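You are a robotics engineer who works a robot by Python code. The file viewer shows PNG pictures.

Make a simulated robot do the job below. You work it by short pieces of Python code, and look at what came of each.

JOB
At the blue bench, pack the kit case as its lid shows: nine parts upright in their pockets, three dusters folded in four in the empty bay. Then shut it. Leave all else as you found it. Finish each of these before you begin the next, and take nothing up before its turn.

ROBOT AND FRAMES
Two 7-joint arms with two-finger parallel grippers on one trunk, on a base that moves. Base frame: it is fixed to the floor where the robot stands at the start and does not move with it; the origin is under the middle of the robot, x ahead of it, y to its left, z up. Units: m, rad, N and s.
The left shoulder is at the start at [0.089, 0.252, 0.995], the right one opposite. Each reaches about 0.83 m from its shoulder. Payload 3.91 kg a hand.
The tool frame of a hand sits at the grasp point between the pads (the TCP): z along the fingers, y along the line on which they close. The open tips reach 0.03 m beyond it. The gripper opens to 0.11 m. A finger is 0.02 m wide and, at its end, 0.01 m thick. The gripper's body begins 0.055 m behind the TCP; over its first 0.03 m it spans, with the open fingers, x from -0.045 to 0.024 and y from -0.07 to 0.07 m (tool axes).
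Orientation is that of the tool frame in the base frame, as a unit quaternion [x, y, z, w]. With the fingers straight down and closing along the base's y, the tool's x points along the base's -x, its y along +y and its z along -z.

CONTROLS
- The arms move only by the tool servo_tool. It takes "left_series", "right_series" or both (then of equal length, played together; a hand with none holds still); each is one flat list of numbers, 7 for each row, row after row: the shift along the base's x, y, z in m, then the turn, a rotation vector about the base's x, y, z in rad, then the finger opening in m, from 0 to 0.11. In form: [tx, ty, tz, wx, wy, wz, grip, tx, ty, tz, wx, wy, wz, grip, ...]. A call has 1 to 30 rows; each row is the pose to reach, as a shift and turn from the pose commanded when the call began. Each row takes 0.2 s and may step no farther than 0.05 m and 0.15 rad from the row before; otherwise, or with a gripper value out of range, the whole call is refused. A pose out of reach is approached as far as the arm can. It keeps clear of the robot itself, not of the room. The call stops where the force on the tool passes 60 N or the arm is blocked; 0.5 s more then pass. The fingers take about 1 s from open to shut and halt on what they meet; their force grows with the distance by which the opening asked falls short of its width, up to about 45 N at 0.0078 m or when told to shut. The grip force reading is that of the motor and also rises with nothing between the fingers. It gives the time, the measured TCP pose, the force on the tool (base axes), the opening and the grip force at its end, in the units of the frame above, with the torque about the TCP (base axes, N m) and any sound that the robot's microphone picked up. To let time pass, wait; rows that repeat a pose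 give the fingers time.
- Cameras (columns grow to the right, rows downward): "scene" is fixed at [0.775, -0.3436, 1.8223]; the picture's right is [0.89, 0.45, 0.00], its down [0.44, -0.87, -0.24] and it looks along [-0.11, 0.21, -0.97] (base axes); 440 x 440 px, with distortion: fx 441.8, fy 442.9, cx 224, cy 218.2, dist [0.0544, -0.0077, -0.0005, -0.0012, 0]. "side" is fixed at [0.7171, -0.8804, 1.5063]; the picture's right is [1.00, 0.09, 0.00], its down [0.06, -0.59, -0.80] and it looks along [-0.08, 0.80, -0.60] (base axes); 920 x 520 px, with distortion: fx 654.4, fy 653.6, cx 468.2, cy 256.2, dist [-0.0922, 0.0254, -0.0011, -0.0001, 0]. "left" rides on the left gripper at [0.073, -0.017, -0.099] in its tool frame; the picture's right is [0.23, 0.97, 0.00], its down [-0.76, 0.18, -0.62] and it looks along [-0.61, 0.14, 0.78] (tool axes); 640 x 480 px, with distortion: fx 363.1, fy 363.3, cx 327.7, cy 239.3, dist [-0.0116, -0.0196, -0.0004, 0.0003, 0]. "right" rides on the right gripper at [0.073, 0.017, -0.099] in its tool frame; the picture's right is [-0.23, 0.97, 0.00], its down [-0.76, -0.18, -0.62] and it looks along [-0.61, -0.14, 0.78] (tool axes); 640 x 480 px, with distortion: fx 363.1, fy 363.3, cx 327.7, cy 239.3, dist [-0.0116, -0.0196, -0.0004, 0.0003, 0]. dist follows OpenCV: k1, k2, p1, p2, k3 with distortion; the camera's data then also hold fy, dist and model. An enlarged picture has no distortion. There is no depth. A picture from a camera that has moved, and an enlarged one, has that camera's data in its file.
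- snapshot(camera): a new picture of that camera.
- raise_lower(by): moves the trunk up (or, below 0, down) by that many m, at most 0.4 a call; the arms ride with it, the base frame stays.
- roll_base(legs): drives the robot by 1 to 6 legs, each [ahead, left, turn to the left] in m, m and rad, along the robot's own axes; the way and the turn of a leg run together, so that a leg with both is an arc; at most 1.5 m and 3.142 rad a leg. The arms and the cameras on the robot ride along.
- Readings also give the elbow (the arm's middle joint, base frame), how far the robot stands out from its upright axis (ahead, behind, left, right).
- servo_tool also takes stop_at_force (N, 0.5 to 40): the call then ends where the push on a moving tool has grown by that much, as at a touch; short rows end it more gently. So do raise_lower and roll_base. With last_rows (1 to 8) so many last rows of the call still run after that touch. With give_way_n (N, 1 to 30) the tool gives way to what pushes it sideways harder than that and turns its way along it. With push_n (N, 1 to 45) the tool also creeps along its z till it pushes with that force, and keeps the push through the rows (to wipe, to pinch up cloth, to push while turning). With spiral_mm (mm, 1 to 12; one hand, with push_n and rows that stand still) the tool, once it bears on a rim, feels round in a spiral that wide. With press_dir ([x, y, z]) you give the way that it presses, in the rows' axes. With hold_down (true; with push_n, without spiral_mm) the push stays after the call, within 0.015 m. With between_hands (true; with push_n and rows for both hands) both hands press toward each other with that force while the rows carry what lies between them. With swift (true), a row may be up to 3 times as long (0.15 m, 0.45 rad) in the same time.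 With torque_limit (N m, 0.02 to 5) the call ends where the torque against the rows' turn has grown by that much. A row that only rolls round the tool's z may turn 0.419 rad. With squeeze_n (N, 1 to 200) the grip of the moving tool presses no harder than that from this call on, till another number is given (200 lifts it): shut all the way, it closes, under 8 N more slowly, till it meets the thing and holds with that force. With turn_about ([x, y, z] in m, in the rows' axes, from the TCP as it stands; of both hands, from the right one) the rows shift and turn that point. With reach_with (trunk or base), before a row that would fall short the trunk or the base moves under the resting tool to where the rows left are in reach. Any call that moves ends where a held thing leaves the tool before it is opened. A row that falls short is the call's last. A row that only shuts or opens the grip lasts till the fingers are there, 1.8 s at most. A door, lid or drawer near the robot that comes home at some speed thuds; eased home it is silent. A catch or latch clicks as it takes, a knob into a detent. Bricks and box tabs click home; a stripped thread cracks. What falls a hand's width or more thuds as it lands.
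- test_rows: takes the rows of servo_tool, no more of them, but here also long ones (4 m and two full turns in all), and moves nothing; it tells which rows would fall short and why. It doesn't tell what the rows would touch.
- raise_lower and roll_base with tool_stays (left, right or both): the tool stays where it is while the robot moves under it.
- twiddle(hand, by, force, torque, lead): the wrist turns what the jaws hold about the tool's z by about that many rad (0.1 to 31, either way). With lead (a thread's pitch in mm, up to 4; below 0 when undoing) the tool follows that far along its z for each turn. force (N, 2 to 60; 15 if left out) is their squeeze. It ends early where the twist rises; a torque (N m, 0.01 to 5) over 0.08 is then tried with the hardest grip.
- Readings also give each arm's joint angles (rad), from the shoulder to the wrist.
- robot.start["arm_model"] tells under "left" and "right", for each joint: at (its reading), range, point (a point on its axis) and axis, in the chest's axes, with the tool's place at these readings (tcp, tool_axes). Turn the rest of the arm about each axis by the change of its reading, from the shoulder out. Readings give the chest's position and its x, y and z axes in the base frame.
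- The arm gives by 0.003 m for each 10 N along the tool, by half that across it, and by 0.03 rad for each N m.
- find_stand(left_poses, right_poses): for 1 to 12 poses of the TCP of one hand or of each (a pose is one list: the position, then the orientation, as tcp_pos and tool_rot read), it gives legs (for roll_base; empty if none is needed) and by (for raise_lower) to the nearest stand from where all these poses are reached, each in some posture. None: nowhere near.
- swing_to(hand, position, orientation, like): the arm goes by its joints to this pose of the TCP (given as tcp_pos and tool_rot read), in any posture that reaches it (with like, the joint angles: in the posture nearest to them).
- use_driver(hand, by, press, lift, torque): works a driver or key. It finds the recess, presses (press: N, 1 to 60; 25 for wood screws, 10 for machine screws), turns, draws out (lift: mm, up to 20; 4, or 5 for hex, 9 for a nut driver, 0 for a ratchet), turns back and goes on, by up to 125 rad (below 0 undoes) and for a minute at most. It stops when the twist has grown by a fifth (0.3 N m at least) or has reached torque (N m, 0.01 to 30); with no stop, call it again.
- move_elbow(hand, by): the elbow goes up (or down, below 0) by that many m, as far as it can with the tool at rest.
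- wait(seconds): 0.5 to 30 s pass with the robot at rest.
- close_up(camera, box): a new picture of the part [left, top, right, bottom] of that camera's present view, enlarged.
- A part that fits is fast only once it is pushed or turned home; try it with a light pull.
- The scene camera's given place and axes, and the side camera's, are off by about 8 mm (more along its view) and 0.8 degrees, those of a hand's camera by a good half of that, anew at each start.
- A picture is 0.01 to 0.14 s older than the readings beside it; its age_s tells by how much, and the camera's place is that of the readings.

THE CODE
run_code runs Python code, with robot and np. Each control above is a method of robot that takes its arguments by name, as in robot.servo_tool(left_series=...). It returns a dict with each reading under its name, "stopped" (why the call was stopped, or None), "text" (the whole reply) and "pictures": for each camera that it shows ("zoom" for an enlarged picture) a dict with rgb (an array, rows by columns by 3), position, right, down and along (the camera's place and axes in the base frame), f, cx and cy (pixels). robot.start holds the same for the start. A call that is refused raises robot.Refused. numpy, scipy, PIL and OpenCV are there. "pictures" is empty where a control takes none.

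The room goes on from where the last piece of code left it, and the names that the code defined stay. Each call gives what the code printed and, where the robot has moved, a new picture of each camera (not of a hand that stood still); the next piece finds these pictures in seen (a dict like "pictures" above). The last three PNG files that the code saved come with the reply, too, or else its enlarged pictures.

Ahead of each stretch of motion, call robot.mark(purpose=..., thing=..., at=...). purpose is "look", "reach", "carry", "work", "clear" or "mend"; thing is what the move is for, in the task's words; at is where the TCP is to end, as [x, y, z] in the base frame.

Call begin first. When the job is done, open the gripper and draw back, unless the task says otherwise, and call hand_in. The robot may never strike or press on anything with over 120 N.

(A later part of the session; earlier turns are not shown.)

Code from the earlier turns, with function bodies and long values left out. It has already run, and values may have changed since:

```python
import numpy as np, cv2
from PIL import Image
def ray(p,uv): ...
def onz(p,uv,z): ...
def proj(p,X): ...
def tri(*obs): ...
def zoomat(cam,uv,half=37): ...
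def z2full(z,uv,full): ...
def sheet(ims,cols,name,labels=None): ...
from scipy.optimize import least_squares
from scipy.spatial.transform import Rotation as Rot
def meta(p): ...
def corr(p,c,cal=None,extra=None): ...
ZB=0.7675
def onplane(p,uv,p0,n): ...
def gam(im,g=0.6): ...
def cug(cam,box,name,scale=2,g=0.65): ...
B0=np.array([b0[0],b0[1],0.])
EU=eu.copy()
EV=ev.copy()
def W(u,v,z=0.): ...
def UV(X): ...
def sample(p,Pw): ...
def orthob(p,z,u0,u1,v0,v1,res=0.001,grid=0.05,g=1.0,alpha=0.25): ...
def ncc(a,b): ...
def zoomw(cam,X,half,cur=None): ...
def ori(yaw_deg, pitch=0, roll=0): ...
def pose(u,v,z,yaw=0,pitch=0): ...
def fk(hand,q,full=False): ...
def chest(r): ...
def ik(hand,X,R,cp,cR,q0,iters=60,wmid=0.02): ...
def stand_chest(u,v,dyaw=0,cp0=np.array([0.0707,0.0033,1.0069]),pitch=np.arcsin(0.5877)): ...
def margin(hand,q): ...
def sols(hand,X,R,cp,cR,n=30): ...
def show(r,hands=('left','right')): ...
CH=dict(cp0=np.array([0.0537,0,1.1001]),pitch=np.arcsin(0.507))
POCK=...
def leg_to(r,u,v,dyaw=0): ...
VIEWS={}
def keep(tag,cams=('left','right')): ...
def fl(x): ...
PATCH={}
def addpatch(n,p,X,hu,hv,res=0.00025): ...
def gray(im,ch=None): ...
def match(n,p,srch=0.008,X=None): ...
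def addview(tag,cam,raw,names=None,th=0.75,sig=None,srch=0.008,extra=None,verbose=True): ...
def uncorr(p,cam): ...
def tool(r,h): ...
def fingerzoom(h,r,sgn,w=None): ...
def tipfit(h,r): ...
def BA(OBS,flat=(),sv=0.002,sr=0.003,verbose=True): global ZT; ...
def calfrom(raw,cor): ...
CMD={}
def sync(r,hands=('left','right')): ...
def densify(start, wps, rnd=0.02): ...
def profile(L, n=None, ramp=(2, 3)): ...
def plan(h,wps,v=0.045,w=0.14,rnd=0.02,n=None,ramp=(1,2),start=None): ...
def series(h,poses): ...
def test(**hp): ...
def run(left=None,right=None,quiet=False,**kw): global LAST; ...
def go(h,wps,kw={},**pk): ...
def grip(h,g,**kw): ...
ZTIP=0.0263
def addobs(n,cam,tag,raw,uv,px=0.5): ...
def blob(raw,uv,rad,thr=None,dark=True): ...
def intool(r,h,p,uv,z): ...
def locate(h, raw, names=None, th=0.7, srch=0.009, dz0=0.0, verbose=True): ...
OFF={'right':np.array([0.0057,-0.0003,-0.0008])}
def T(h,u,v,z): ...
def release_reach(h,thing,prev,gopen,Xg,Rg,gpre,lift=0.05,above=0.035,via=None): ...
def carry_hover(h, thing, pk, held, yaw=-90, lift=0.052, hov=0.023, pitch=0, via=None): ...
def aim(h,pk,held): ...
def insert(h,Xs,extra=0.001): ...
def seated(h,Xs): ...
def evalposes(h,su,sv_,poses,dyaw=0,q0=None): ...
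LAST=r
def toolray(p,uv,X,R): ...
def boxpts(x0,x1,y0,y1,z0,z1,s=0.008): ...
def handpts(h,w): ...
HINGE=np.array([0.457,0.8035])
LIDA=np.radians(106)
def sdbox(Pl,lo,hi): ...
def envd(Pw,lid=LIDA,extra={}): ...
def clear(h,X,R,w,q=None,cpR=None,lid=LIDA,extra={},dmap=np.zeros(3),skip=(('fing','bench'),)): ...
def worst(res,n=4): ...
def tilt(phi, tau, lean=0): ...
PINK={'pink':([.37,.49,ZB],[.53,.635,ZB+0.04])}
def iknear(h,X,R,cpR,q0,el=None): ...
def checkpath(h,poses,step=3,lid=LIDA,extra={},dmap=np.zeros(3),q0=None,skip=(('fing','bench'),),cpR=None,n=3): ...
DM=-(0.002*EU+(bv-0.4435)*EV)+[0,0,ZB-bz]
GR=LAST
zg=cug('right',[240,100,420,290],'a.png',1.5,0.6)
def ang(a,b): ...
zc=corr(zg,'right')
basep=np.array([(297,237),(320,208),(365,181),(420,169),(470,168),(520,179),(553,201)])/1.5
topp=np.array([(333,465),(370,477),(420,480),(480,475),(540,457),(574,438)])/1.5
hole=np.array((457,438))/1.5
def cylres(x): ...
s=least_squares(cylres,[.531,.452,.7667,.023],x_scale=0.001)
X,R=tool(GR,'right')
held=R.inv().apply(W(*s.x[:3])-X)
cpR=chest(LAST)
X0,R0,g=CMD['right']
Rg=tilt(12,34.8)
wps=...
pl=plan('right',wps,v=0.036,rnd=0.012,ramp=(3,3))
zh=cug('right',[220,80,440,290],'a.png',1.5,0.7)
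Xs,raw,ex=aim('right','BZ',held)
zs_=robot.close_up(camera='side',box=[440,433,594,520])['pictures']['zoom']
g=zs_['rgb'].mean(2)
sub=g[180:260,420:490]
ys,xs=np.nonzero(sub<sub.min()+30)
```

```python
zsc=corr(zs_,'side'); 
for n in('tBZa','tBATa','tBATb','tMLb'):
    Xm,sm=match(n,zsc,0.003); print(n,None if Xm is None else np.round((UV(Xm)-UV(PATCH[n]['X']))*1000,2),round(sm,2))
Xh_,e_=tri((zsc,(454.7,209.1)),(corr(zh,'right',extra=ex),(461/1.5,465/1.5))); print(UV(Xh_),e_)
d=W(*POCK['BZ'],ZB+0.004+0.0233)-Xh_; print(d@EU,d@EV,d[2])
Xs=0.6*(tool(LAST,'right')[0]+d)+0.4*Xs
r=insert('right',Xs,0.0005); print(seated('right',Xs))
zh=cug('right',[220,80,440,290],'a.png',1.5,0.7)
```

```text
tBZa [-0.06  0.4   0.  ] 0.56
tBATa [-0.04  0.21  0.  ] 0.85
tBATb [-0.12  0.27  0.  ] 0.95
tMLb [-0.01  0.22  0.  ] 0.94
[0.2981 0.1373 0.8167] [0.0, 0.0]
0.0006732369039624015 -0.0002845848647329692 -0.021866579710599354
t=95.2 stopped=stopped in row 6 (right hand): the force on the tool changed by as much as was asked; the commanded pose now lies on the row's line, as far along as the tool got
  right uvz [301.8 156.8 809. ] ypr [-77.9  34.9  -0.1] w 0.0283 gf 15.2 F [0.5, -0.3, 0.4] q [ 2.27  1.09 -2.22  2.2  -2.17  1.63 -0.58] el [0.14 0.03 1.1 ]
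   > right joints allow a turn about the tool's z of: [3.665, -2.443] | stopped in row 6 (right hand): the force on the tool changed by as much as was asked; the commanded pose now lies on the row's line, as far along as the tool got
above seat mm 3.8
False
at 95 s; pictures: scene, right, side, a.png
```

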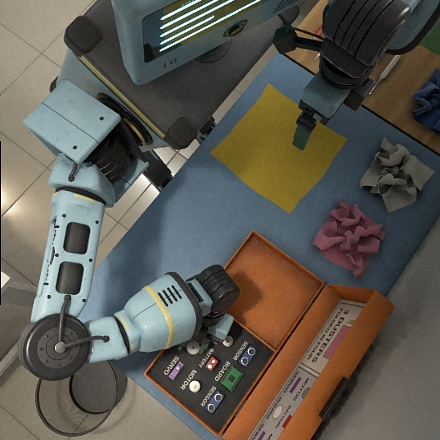

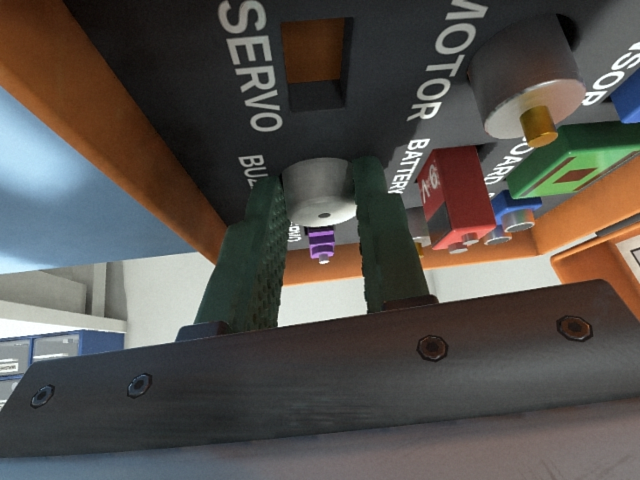

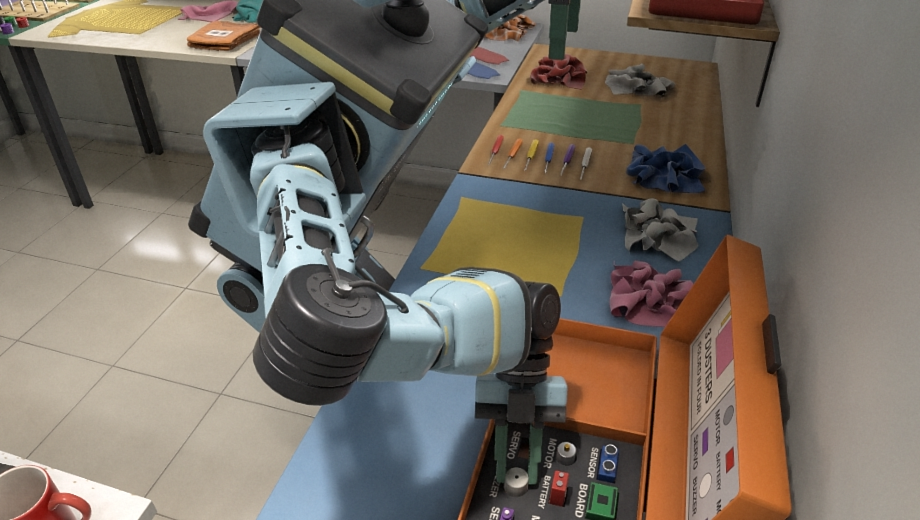

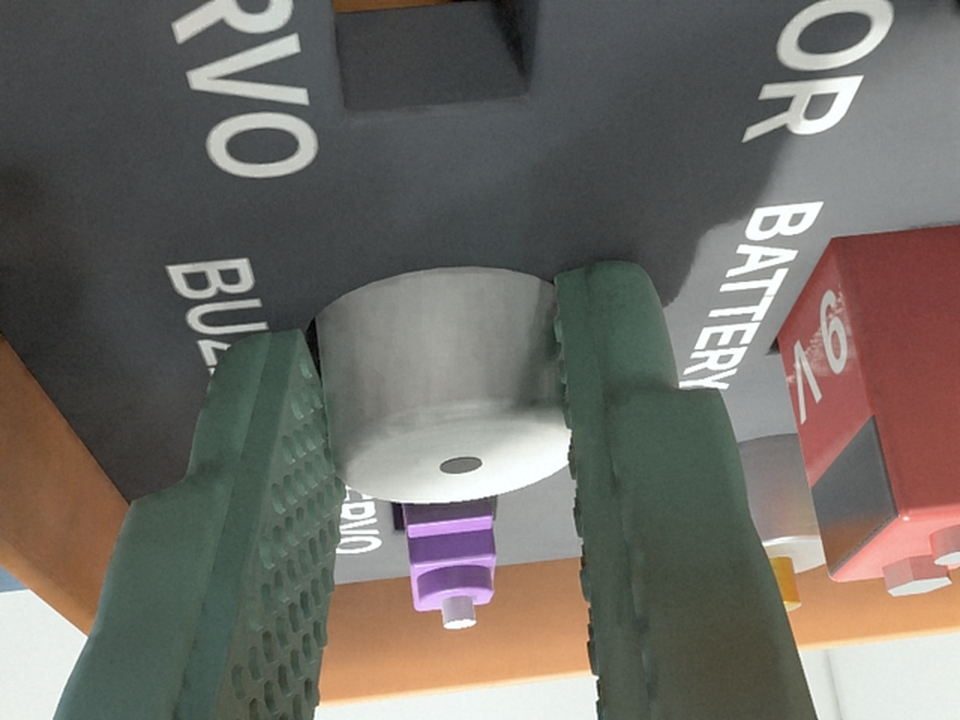

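```python
def handpts(h,w):
    d={}; f=[]
    for s in(-1,1):
        for (t,z0,z1) in((0.0095,0.0,ZTIP),(0.014,-0.058,0.0)):
            a,b=sorted((s*w/2,s*(w/2+t))); f.append(boxpts(-.01,.01,a,b,z0,z1,0.005))
    d['fing']=np.vstack(f)
    d['body']=np.vstack([boxpts(-.024,.024,-.055,.055,-.08,-.058),boxpts(-.027,.027,-.059,.059,-.108,-.08),boxpts(-.047,-.024,-.018,.018,-.105,-.06),boxpts(-.035,.035,-.035,.035,-.15,-.108)])
    cy=0.017 if h=='right' else -0.017; sg=1 if h=='right' else -1
    Rcam=np.array([[-0.23*sg,0.97,0],[-0.76,-0.18*sg,-0.62],[-0.61,-0.14*sg,0.78]])
    d['cam']=np.vstack([boxpts(-.016,.016,-.016,.016,-.028,0.002)@Rcam+[.073,cy,-.099],boxpts(.03,.075,cy*.7-.008,cy*.7+.008,-.135,-.115)])
    return d
def rside(psi,tau,lean,top=True):
    R=ori(-90-psi,-tau) if top else ori(90-psi,tau)
    return Rot.from_rotvec(-np.radians(lean)*EV)*R
SV=np.array([.560,.055])
out=[]
for su,sv_ in((-0.10,0.33),):
  cpR=stand_chest(su,sv_,0,**CH)
  for top in(True,False):
    for psi in(10,15,20,25,30):
      for tau in(40,50,60):
        for lean in(0,6):
            R=rside(psi,tau,lean,top); zt=R.apply([0,0,1])
            tipc=W(SV[0]-0.007,SV[1]-0.001,ZB+0.004+0.01*np.sin(np.radians(tau))); X=tipc-ZTIP*zt
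            q,e,er,pts=ik('right',X,R,*cpR,[1.9,1.2,-1.4,0.9,-1.7,1.2,-1.2 if top else 1.8],40)
            c=clear('right',X,R,0.034,q,cpR)
            out.append((min(c.values()),top,psi,tau,lean,round(e,3),round(margin('right',q),2),np.round(q,2),worst(c,4)))
for o in sorted(out,key=lambda o:(o[1],o[3],o[2])): 
    if o[0]>0.0015: print(*o[1:])
```

```text
False 15 50 6 0.0 0.99 [ 1.6   0.8  -1.22  1.05 -0.96  1.02  1.65] [('fing-lid', 2), ('body-lid', 4), ('body-wall', 4), ('fing-wall', 11)]
False 15 60 6 0.0 0.9 [ 1.54  0.77 -1.16  0.94 -0.76  1.08  1.45] [('fing-lid', 5), ('body-wall', 6), ('fing-wall', 11), ('body-lid', 19)]
False 20 60 0 0.0 0.96 [ 1.54  0.8  -1.17  1.   -0.79  1.02  1.62] [('fing-lid', 4), ('body-wall', 6), ('fing-wall', 10), ('body-lid', 13)]
False 20 60 6 0.0 1.02 [ 1.5   0.82 -1.15  1.05 -0.76  0.95  1.52] [('fing-lid', 2), ('fing-wall', 11), ('body-lid', 13), ('body-wall', 13)]
True 15 50 6 0.0 0.98 [ 1.59  0.8  -1.2   1.05 -0.98  1.03 -1.49] [('fing-lid', 2), ('body-wall', 4), ('cam-lid', 5), ('body-lid', 7)]
True 15 60 6 0.0 0.9 [ 1.52  0.77 -1.12  0.94 -0.79  1.09 -1.68] [('fing-lid', 5), ('body-wall', 6), ('fing-wall', 11), ('body-lid', 19)]
True 20 60 0 0.0 0.96 [ 1.53  0.79 -1.14  1.   -0.82  1.03 -1.51] [('fing-lid', 4), ('body-wall', 6), ('fing-wall', 10), ('body-lid', 13)]
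True 20 60 6 0.0 1.02 [ 1.48  0.82 -1.11  1.05 -0.79  0.96 -1.61] [('fing-lid', 2), ('fing-wall', 11), ('body-lid', 13), ('body-wall', 13)]
at 95 s; pictures: none, as the robot has not moved
```

```python
X0,R0,_=CMD['right']; zt0=R0.apply([0,0,1])
robot.mark(purpose='clear',thing='buzzer',at=fl(X0+[0,0,0.06]))
run(right=[[X0+[0,0,0.0005],R0,0.037],[X0+[0,0,0.0005],R0,0.037],[X0+[0,0,0.001],R0,0.037]],quiet=True)
Rsv=rside(21,63,0); zt=Rsv.apply([0,0,1])
OFFS=np.array([0.005,0.0,0.0])
Xsv=W(SV[0]-0.007+OFFS[0],SV[1]-0.001,ZB+0.013)-ZTIP*zt
robot.mark(purpose='reach',thing='servo',at=fl(Xsv))
pl=plan('right',[(X0+[0,0,0.045]+0.01*EV,R0,0.037),(W(.33,.15,.91),rside(10,25,0),0.036)],rnd=0.02,ramp=(2,2))
print(test(right=pl)); r=run(right=pl)
leg=leg_to(LAST,-0.10,0.36); print(leg)
r=robot.roll_base(legs=[leg]); LAST=r; show(r); sync(r); print(UV(r['robot x, y, heading'][:2]+[0]),r['robot x, y, heading'])
Xp=Xsv-0.06*zt-0.004*EU
pl=plan('right',[(W(.44,-.05,.87),Rsv,0.036),(Xp,Rsv,0.036)],rnd=0.03,v=0.04,ramp=(1,3))
checkpath('right',pl,2,dmap=-0.005*EU); print(test(right=pl))
```

```text
every row is in reach
t=99.1 stopped=None
  right uvz [329.6 150.1 909.7] ypr [-99.9 -25.3   0.1] w 0.0371 gf 0.0 F [-0.2, 0.3, -0.8] q [ 2.35  1.48 -1.87  1.88 -1.18  1.29 -1.07] el [ 0.02 -0.02  1.1 ]
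   > right joints allow a turn about the tool's z of: [4.014, -1.92]
[0.007049680128094301, -0.20319691584669788, 0.002098603259719861]
t=101.8 stopped=None
  left uvz [ 265.2  354.7 1224.1] ypr [-0.2  0.1 -0.3] w 0.1099 gf 0.0 F [-0.2, 0.1, -0.6] q [ 2.63  0.13 -1.17  1.51 -1.02  2.   -1.52] el [0.25 0.63 1.27]
  right uvz [336.5 -50.3 910. ] ypr [-100.   -25.2   -0. ] w 0.0371 gf 0.0 F [0.1, -0.1, -0.1] q [ 2.35  1.48 -1.87  1.88 -1.18  1.3  -1.07] el [ 0.03 -0.22  1.1 ]
[-0.1023  0.3619  0.    ] [0.3716, -0.1082, -0.182]
0 [349. -50. 905.] e0.000 m0.64 el [ 0.03 -0.22  1.1 ] [('fing-case', 98), ('fing-lid', 119), ('body-lid', 142)]
2 [386. -50. 891.] e0.000 m0.66 el [ 0.05 -0.21  1.09] [('fing-case', 85), ('fing-lid', 87), ('body-lid', 133)]
4 [424. -50. 876.] e0.000 m0.68 el [ 0.08 -0.21  1.08] [('fing-lid', 65), ('fing-case', 73), ('body-wall', 131)]
6 [476. -36. 849.] e0.000 m0.71 el [ 0.13 -0.18  1.06] [('fing-lid', 31), ('fing-case', 44), ('body-wall', 82)]
8 [518. -21. 825.] e0.000 m0.73 el [ 0.18 -0.15  1.04] [('fing-lid', 13), ('body-wall', 40), ('fing-wall', 41)]
9 [526. -18. 820.] e0.000 m0.73 el [ 0.19 -0.14  1.03] [('fing-lid', 10), ('body-wall', 32), ('fing-wall', 33)]
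every row is in reach
at 102 s; pictures: scene, right, left, side
```

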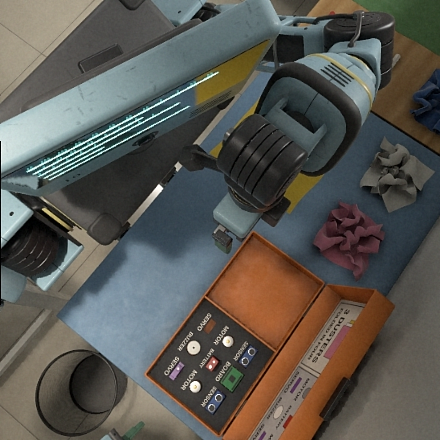

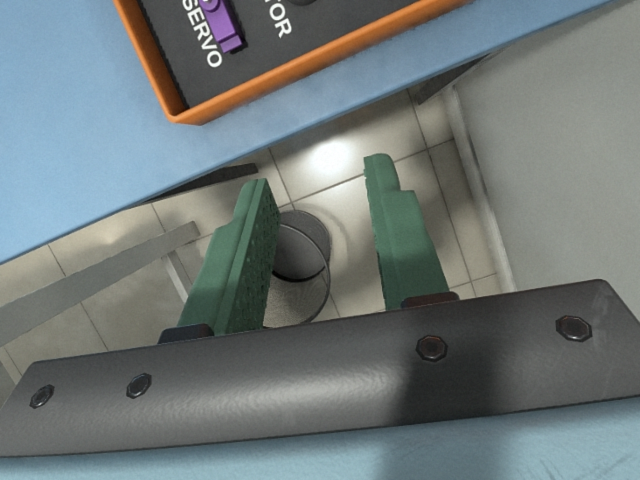

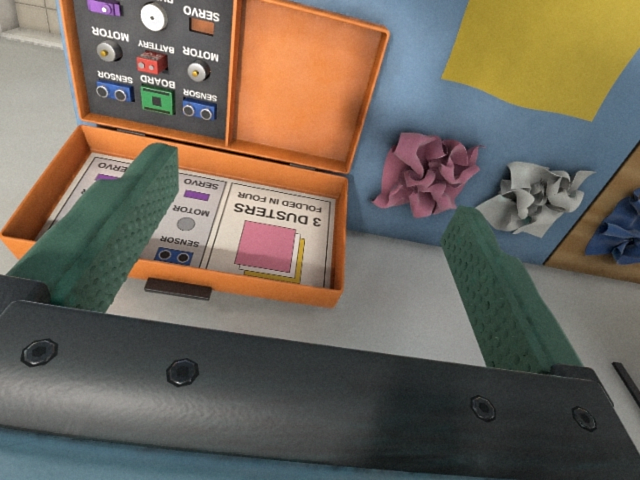

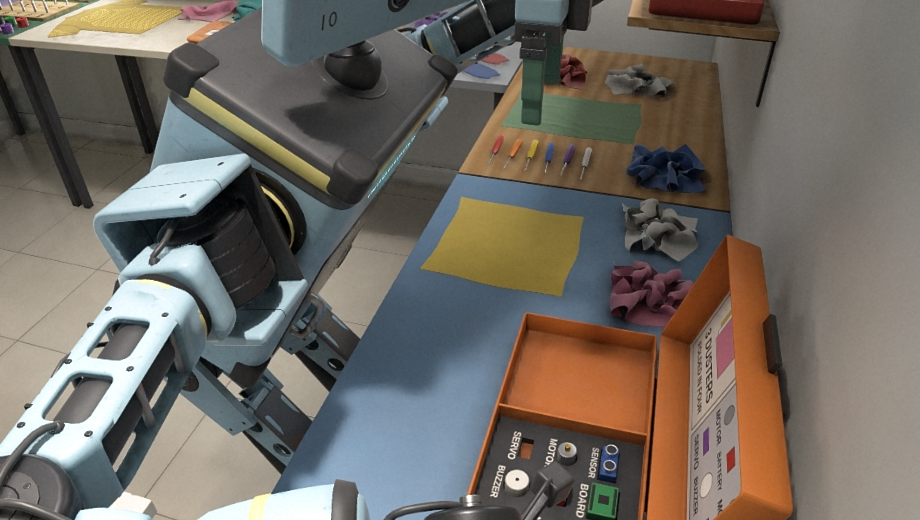

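```python
Xp=Xsv-0.06*zt+0.006*EU
pl=plan('right',[(W(.45,-.055,.87),Rsv,0.036),(Xp,Rsv,0.036)],rnd=0.03,v=0.04,ramp=(1,3))
r=run(right=pl); keep('sv',['right'])
zpre=cug('right',[200,20,440,220],'a.png',1.5,0.6)
```

```text
t=104.2 stopped=None
  right uvz [536.  -17.7 819.7] ypr [-110.8  -63.1    0.4] w 0.0371 gf 0.1 F [-0.2, 0.2, -0.4] q [ 1.84  0.88 -1.78  0.84 -0.19  1.13 -1.84] el [ 0.19 -0.13  1.02]
   > right joints allow a turn about the tool's z of: [5.061, -1.222]
at 104 s; pictures: scene, right, side, a.png
```

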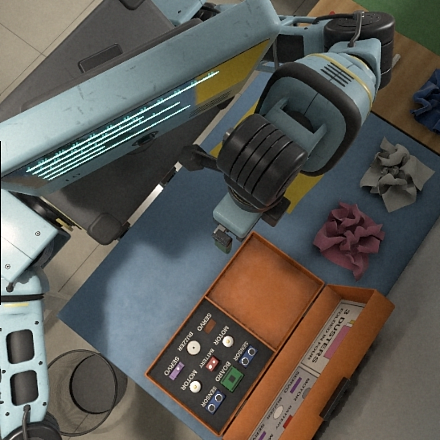

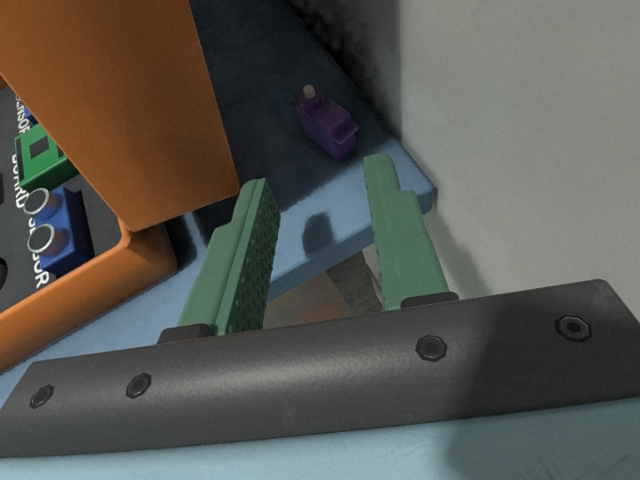

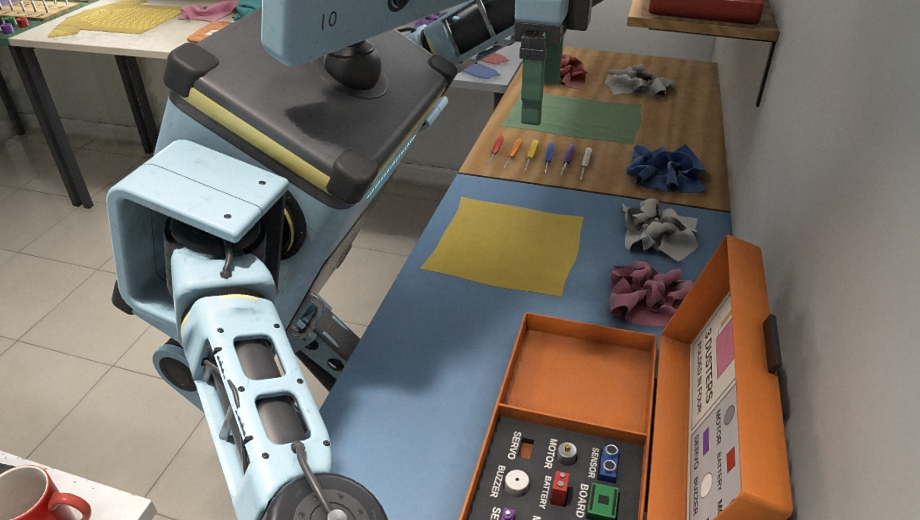

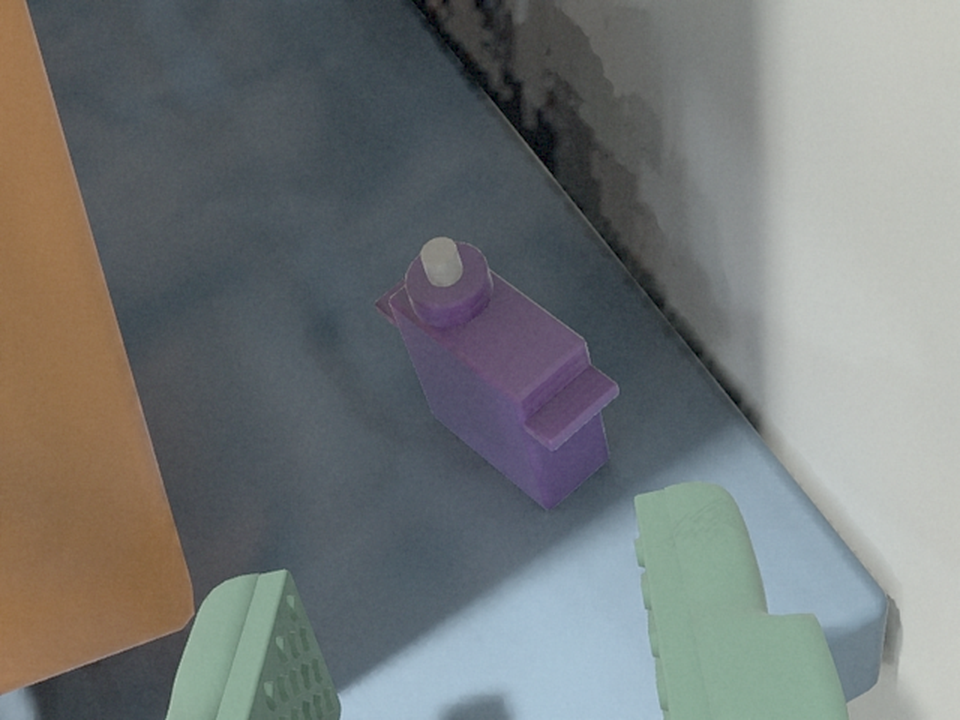

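```python
zc=corr(zpre,'right'); pc=corr(VIEWS[('sv','right')],'right')
def servo_model(x):
    u,v,zb,th,H=x; a=np.array([-np.sin(th),np.cos(th)]); n=np.array([np.cos(th),np.sin(th)]); L=0.0141; Wd=0.0063
    pts=[(L,-Wd,0),(-L,-Wd,0),(-L,Wd,0),(L,-Wd,H),(-L,-Wd,H),(-L,Wd,H),(0.0064,0,0.0338)]
    return np.array([W(*(np.array([u,v])+p*a+q*n),zb+h) for p,q,h in pts])
uvp=np.array([(432,412),(550,509),(610,460),(390,298),(521,402),(585,340),(439,254)])/1.5
s=least_squares(lambda x:(proj(zc,servo_model(x))-uvp).ravel(),[.565,.055,.767,0.24,0.027],x_scale=[.001,.001,.001,.02,.001]); print(s.x,np.degrees(s.x[3]),np.round(s.fun,1))
for zb in (s.x[2],0.7667):
    print('back edge',[np.round(UV(onz(zc,np.array(p)/1.5,zb))*1000,1) for p in((485,92),(630,275),(760,435),(880,592))])
    print('case corner',np.round(UV(onz(pc,(177,270),zb))*1000,1),'bench right edge',np.round(UV(onz(pc,(340,238),zb))*1000,1))
e1=blob(VIEWS[('sv','right')],(37,200),20,thr=110); e2=blob(VIEWS[('sv','right')],(41,239),20,thr=110); print(e1,e2)
for z in(0.796,0.798,0.80): 
    a,b=UV(onz(pc,(36.5,200.5),z)),UV(onz(pc,(41,239),z)); print(z,a,b,np.linalg.norm(a-b))
print('lid',[np.round(UV(onplane(pc,p,W(0,.029,0),EV))*1000,1) for p in((240,192),(189,2),(133,231))])
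Image.fromarray(orthob(zc,s.x[2]+0.027,.51,.61,0.0,.10,0.0002,0.01,0.6)).save('a.png')
```

```text
[0.5666 0.0539 0.7682 0.2522 0.0252] 14.452295676480796 [ 1.5  1.9  0.1  0.8  0.4 -1.7 -0.5  1.4 -2.6 -1.4  0.4  0.8  1.  -1.5]
back edge [array([596.5, 126.8, 768.2]), array([596.3,  71.9, 768.2]), array([596.6,  32.2, 768.2]), array([595.9,  -0.3, 768.2])]
case corner [461.1  28.3 768.2] bench right edge [543.3  -1.5 768.2]
back edge [array([597.1, 128.7, 766.7]), array([596.9,  73.3, 766.7]), array([597.1,  33.2, 766.7]), array([596.5,   0.4, 766.7])]
case corner [460.4  29.3 766.7] bench right edge [543.4  -0.8 766.7]
(array([271.6272, 250.3068]), 214440) (array([ 39.4749, 237.4354]), 379)
0.796 [0.4107 0.093  0.796 ] [0.4111 0.0662 0.796 ] 0.026843252604271846
0.798 [0.4126 0.0904 0.798 ] [0.4129 0.064  0.798 ] 0.026437645094757163
0.8 [0.4145 0.0879 0.8   ] [0.4148 0.0618 0.8   ] 0.026032037585242536
lid [array([513.2,  29. , 797.6]), array([535. ,  29. , 875.6]), array([466.9,  29. , 809.3])]
at 104 s; pictures: a.png
```

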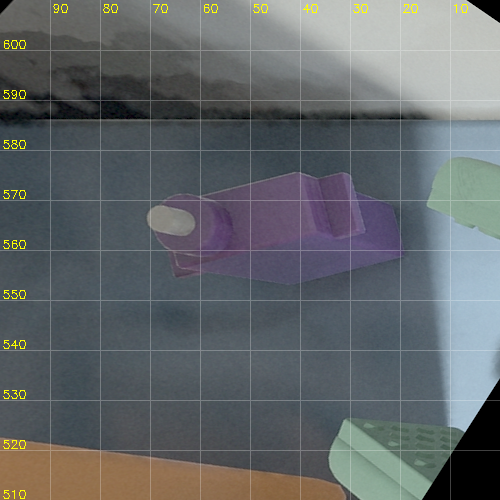

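```python
def envd(Pw,lid=LIDA,extra={}):
    Q=UV(Pw); out={}; D=0.049
    out['wall']=0.590-Q[:,0]
    out['bench']=sdbox(Q,[0,0,0.73],[0.59,2.0,ZB])
    a=np.array([-np.cos(lid),np.sin(lid)]); n=np.array([np.sin(lid),np.cos(lid)]); r_=Q[:,[0,2]]-HINGE
    L=np.stack([r_@a,Q[:,1],r_@n],1)
    out['lid']=np.min([sdbox(L,[0,.028,D-.005],[.21,.436,D]),sdbox(L,[0,.028,0],[.005,.436,D]),sdbox(L,[.205,.028,0],[.21,.436,D]),sdbox(L,[0,.028,0],[.21,.032,D]),sdbox(L,[0,.432,0],[.21,.436,D]),sdbox(L,[.21,.19,.02],[.22,.275,D])],0)
    out['case']=np.min([sdbox(Q,[.247,.028,ZB],[.252,.436,.804]),sdbox(Q,[.451,.028,ZB],[.456,.436,.804]),sdbox(Q,[.247,.028,ZB],[.456,.033,.804]),sdbox(Q,[.247,.431,ZB],[.456,.436,.804]),sdbox(Q,[.247,.239,ZB],[.456,.245,.802])],0)
    out['shelf']=sdbox(Q,[.325,.88,1.115],[.59,1.6,1.19])
    out['brk']=sdbox(Q,[.57,.89,.98],[.59,.93,1.12])
    for k,(lo,hi) in extra.items(): out[k]=sdbox(Q,lo,hi)
    return out
DM=-0.0065*EU+np.array([0,0,-0.0005])
Rsv=rside(21,65,0); zt=Rsv.apply([0,0,1]); cdir=Rsv.apply([0,1,0]); print(UV(B0+cdir))
tipc=W(.5640,.0495,0.768+0.0135); Xsv=tipc-ZTIP*zt
pl=plan('right',[(Xsv-0.035*zt,Rsv,0.040),(Xsv,Rsv,0.040)],v=0.014,rnd=0.004,ramp=(1,3))
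def servo_d(X,R,w,x):
    Q=UV(X+R.apply(handpts('right',w)['fing'])); th=x[3]; a=np.array([-np.sin(th),np.cos(th)]); n=np.array([np.cos(th),np.sin(th)]); d=Q[:,:2]-x[:2]
    L=np.stack([d@a,d@n,Q[:,2]-x[2]],1); return min(sdbox(L,[-.0143,-.0064,0],[.0143,.0064,.027]).min(),sdbox(L,[-.0196,-.0064,.018],[.0196,.0064,.022]).min())
SVX=s.x.copy()
checkpath('right',pl,1,dmap=DM,skip=(),n=4); print([round(servo_d(p[0],p[1],p[2],SVX)*1000,1) for p in pl]); print(test(right=pl))
```

```text
[ 0.9336 -0.3584 -0.    ]
0 [540. -12. 815.] e0.000 m0.77 el [ 0.2  -0.12  1.02] [('fing-lid', 7), ('body-wall', 20), ('fing-wall', 21), ('fing-bench', 26)]
1 [544.  -2. 807.] e0.000 m0.74 el [ 0.2  -0.11  1.01] [('fing-lid', 7), ('fing-wall', 15), ('body-wall', 16), ('fing-bench', 19)]
2 [548.   9. 802.] e0.000 m0.73 el [ 0.21 -0.11  1.01] [('fing-lid', 4), ('fing-wall', 11), ('body-wall', 12), ('fing-bench', 14)]
3 [552.  18. 797.] e0.000 m0.72 el [ 0.21 -0.1   1.01] [('fing-lid', 3), ('fing-wall', 7), ('body-wall', 8), ('fing-bench', 9)]
4 [554.  24. 794.] e0.000 m0.72 el [ 0.21 -0.1   1.  ] [('fing-lid', 3), ('fing-wall', 5), ('fing-bench', 6), ('body-wall', 6)]
5 [555.  27. 793.] e0.000 m0.71 el [ 0.22 -0.1   1.  ] [('fing-lid', 3), ('fing-wall', 3), ('fing-bench', 4), ('body-wall', 5)]
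[np.float64(32.3), np.float64(22.1), np.float64(11.3), np.float64(2.7), np.float64(2.9), np.float64(2.8)]
every row is in reach
at 104 s; pictures: scene, side
```

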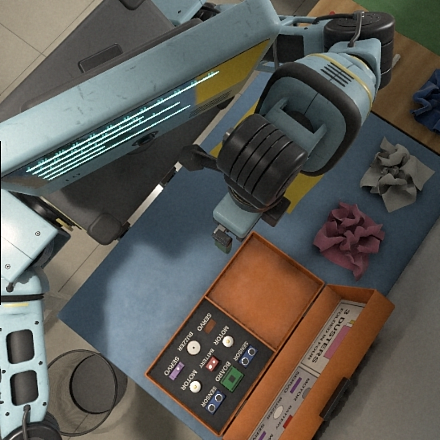

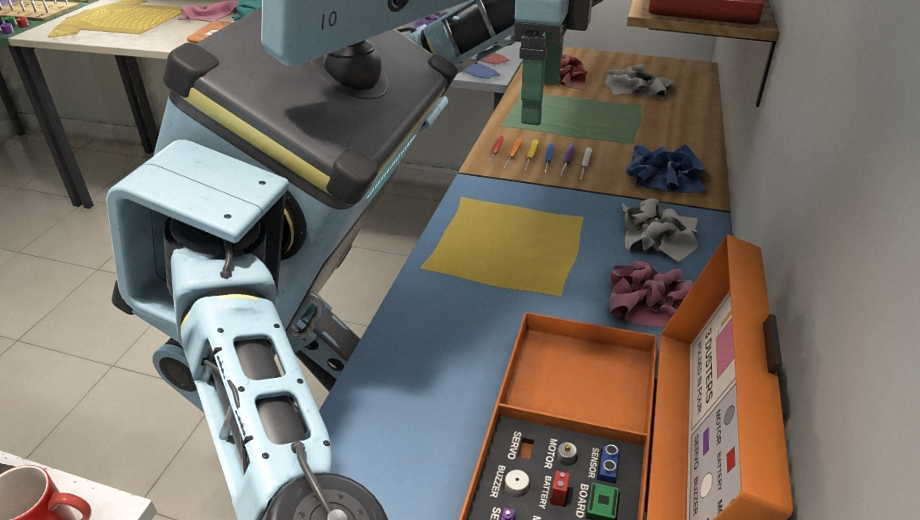

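```python
Xsv2=Xsv+0.0014*cdir
pl=plan('right',[(Xsv2-0.035*zt,Rsv,0.0371),(Xsv2,Rsv,0.0371)],v=0.012,rnd=0.004,ramp=(1,3))
pl=[[p[0],p[1],CMD['right'][2]] for p in pl]; print(CMD['right'][2])
r=run(right=pl,stop_at_force=3)
zpre=cug('right',[230,70,430,250],'a.png',1.5,0.6)
```

```text
0.036
t=107.0 stopped=stopped in row 7 (right hand): the force on the tool changed by as much as was asked; the commanded pose now lies on the row's line, as far along as the tool got
  right uvz [553.6  20.4 795.7] ypr [-111.7  -64.9   -0.6] w 0.0371 gf 0.2 F [-1.2, -0.8, 0.0] q [ 1.77  0.77 -1.73  0.75 -0.16  1.11 -1.86] el [ 0.21 -0.1   1.  ]
   > right joints allow a turn about the tool's z of: [5.061, -1.222] | stopped in row 7 (right hand): the force on the tool changed by as much as was asked; the commanded pose now lies on the row's line, as far along as the tool got
at 107 s; pictures: scene, right, side, a.png
```

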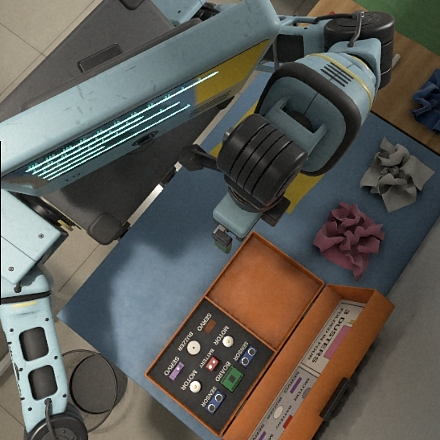

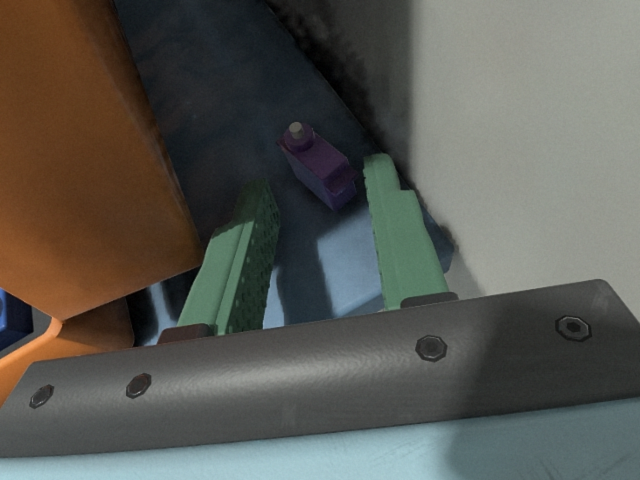

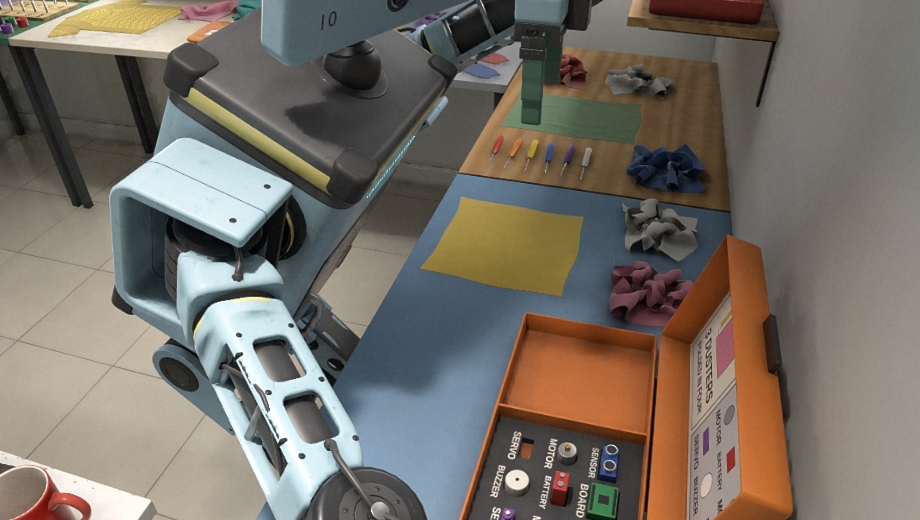

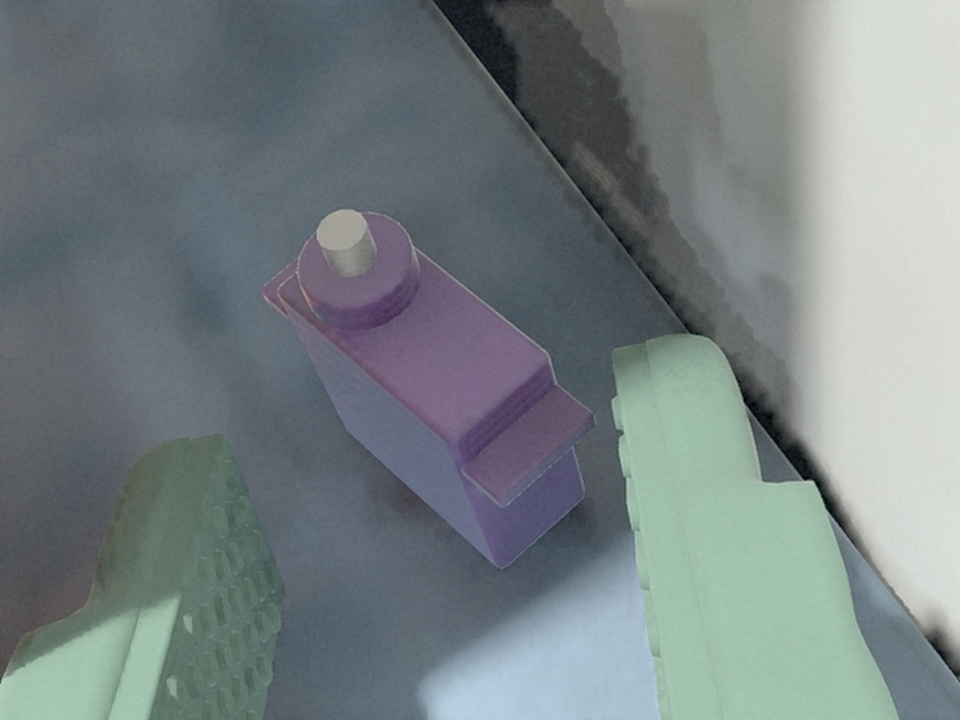

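```python
print(LAST['right_contact_force'],LAST['right_wrist_torque'])
rr=robot.wait(seconds=0.5); LAST=rr; print(rr['right_contact_force'],rr['right_wrist_torque']); show(rr,['right'])
zc=corr(zpre,'right')
uvp=np.array([(345,429),(502,569),(585,497),(279,290),(458,441),(549,354),(342,229)])/1.5
s=least_squares(lambda x:(proj(zc,servo_model(x))-uvp).ravel(),[.565,.055,.767,0.24,0.027],x_scale=[.001,.001,.001,.02,.001]); print(s.x,np.degrees(s.x[3]),np.round(s.fun,1))
print('back edge',[np.round(UV(onz(zc,np.array(p)/1.5,s.x[2]))*1000,1) for p in((435,3),(690,332),(955,680))])
X,R=tool(LAST,'right'); print(worst(clear('right',X,R,0.0371,dmap=DM,skip=()),5))
for k,p in handpts('right',0.0371).items():
    Q=UV(X+R.apply(p)); i=np.argmax(Q[:,0]); print(k,Q[i],p[i])
```

```text
[-1.2, -0.8, 0.0] [0.03, -0.02, -0.03]
[-0.6, -0.5, -0.1] [0.01, 0.02, 0.02]
t=107.5 stopped=None
  right uvz [553.6  20.4 795.7] ypr [-111.8  -64.8   -0.7] w 0.0371 gf 0.0 F [-0.6, -0.5, -0.1] q [ 1.77  0.77 -1.73  0.75 -0.16  1.11 -1.86] el [ 0.21 -0.1   1.  ]
[0.5667 0.0538 0.7674 0.2597 0.0248] 14.88026058340949 [ 1.5  0.3  1.3 -0.1  1.5 -2.  -1.2  1.1 -3.6 -0.3  0.6  1.   0.5 -0.1]
back edge [array([596.6, 123.2, 767.4]), array([596.6,  54.2, 767.4]), array([596.3,   2.5, 767.4])]
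[('fing-lid', 5), ('body-wall', 7), ('fing-wall', 7), ('fing-bench', 7), ('cam-wall', 26)]
fing [0.5899 0.0364 0.7934] [0.01   0.028  0.0263]
body [ 0.5899 -0.039   0.8418] [ 0.024  0.055 -0.058]
cam [ 0.5707 -0.0345  0.9054] [ 0.0803  0.0351 -0.0875]
at 107 s; pictures: scene, side
```

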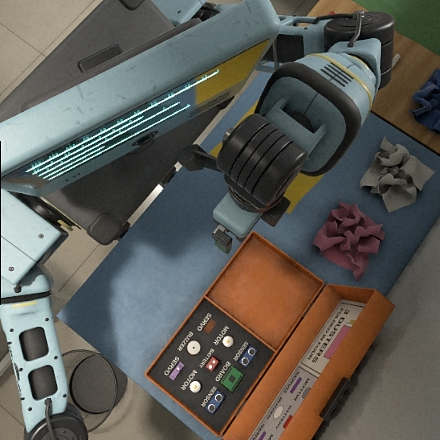

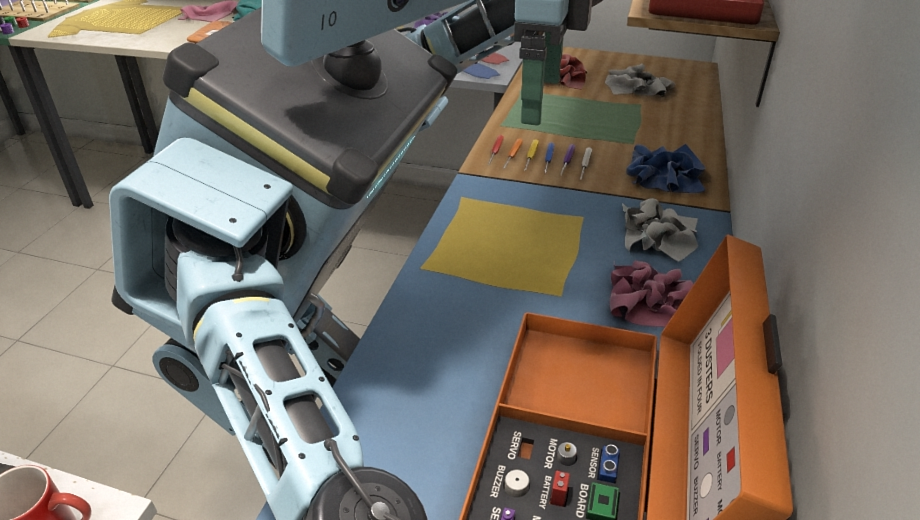

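```python
SVX=s.x.copy()
X,R=tool(LAST,'right'); piv=X+R.apply([0,0.0185,ZTIP])
Rn=rside(24.5,66,0); Xn=piv+0.0068*EV+0.0010*EU+[0,0,-0.003]-Rn.apply([0,0.0185,ZTIP])
print(UV(Xn),UV(Xn+Rn.apply([0,0,ZTIP])),worst(clear('right',Xn,Rn,0.0371,dmap=DM,skip=()),5),servo_d(Xn,Rn,0.0371,SVX))
Xm=piv-Rn.apply([0,0.0185,ZTIP])
g=CMD['right'][2]
r=run(right=[[Xm,Rn,g],[0.5*(Xm+Xn),Rn,g],[Xn,Rn,g]],stop_at_force=3)
zpre=cug('right',[230,70,430,250],'a.png',1.5,0.6)
```

```text
[0.5536 0.0285 0.7921] [0.5636 0.0504 0.7814] [('fing-lid', 2), ('fing-bench', 4), ('fing-wall', 6), ('body-wall', 11), ('body-lid', 16)] 0.00028151070937987386
t=108.8 stopped=stopped in row 3 (right hand): the force on the tool changed by as much as was asked; the commanded pose now lies on the row's line, as far along as the tool got
  right uvz [552.9  24.7 794. ] ypr [-113.5  -65.9    0.9] w 0.0371 gf 0.1 F [-0.6, 0.2, -0.2] q [ 1.75  0.82 -1.71  0.85 -0.15  1.   -1.86] el [ 0.2  -0.11  1.  ]
   > right joints allow a turn about the tool's z of: [5.061, -1.222] | stopped in row 3 (right hand): the force on the tool changed by as much as was asked; the commanded pose now lies on the row's line, as far along as the tool got
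at 109 s; pictures: scene, right, side, a.png
```

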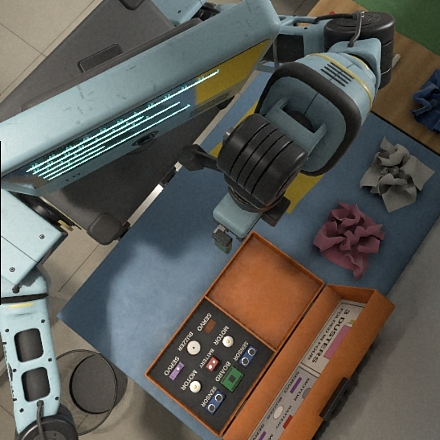

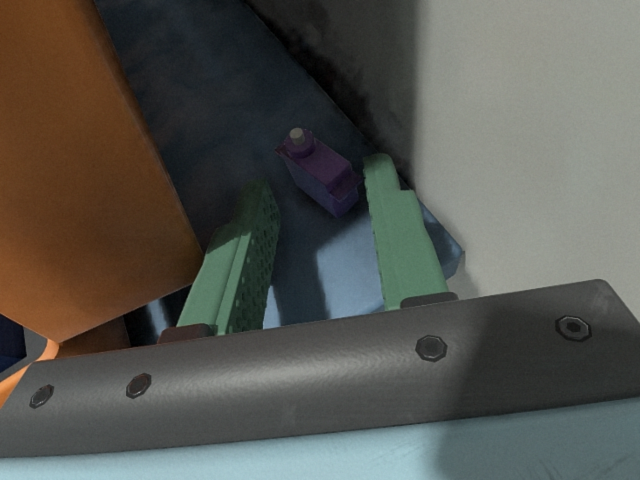

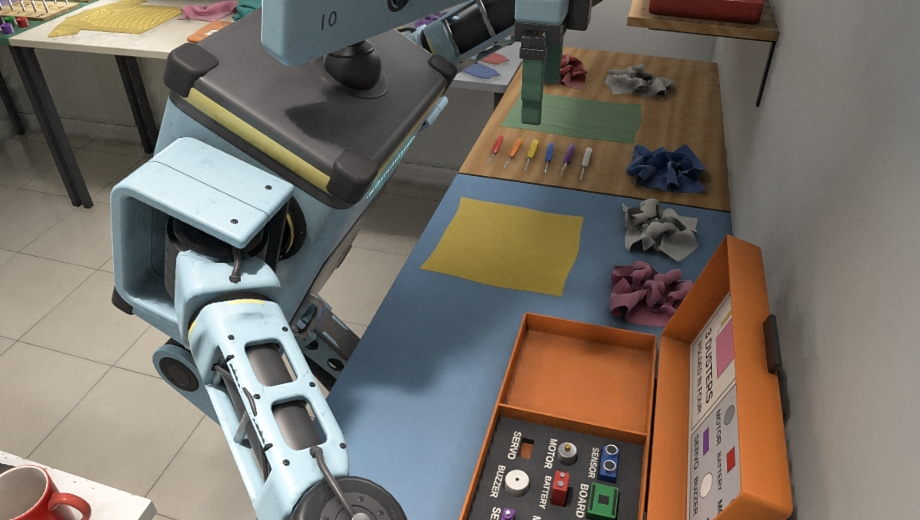

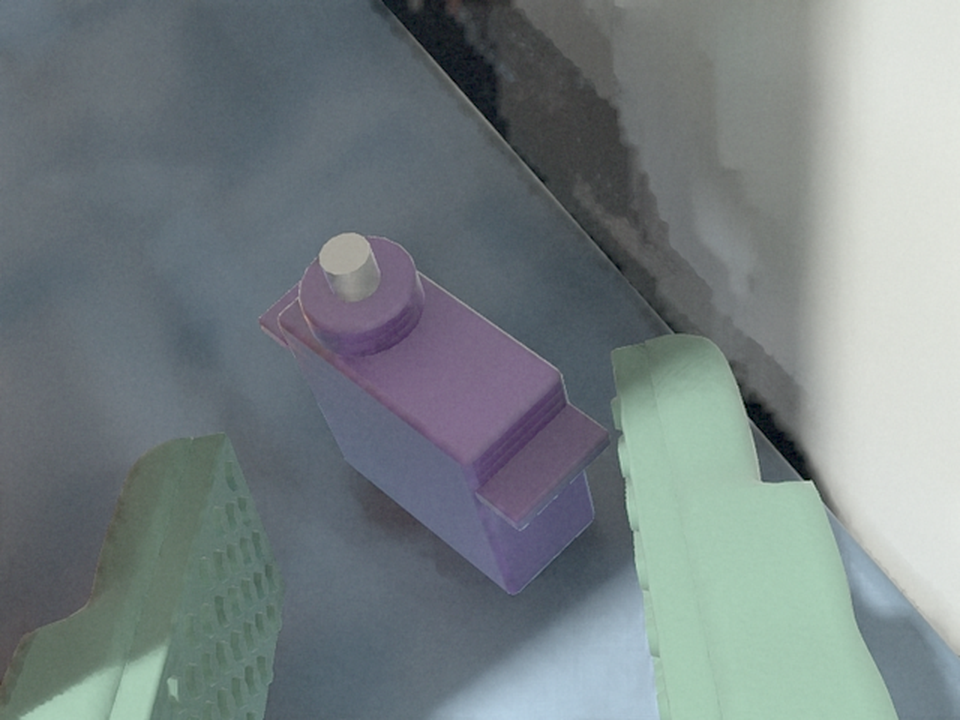

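```python
X,R,g=CMD['right']; c=R.apply([0,1,0]); c[2]=0; c/=np.linalg.norm(c)
rows=[[X-c*s_,R,w] for s_,w in((0.0005,0.033),(0.002,0.029),(0.0035,0.025),(0.005,0.022),(0.006,0.019),(0.006,0.019))]
r=run(right=rows)
zpre=cug('right',[230,70,430,250],'a.png',1.5,0.6)
```

```text
t=110.5 stopped=None
  right uvz [547.9  27.  794.3] ypr [-113.4  -66.     0.9] w 0.0192 gf 0.0 F [0.1, 0.0, -0.5] q [ 1.75  0.84 -1.71  0.9  -0.15  0.98 -1.86] el [ 0.2  -0.12  1.  ]
   > right joints allow a turn about the tool's z of: [5.061, -1.222]
at 111 s; pictures: scene, right, side, a.png
```

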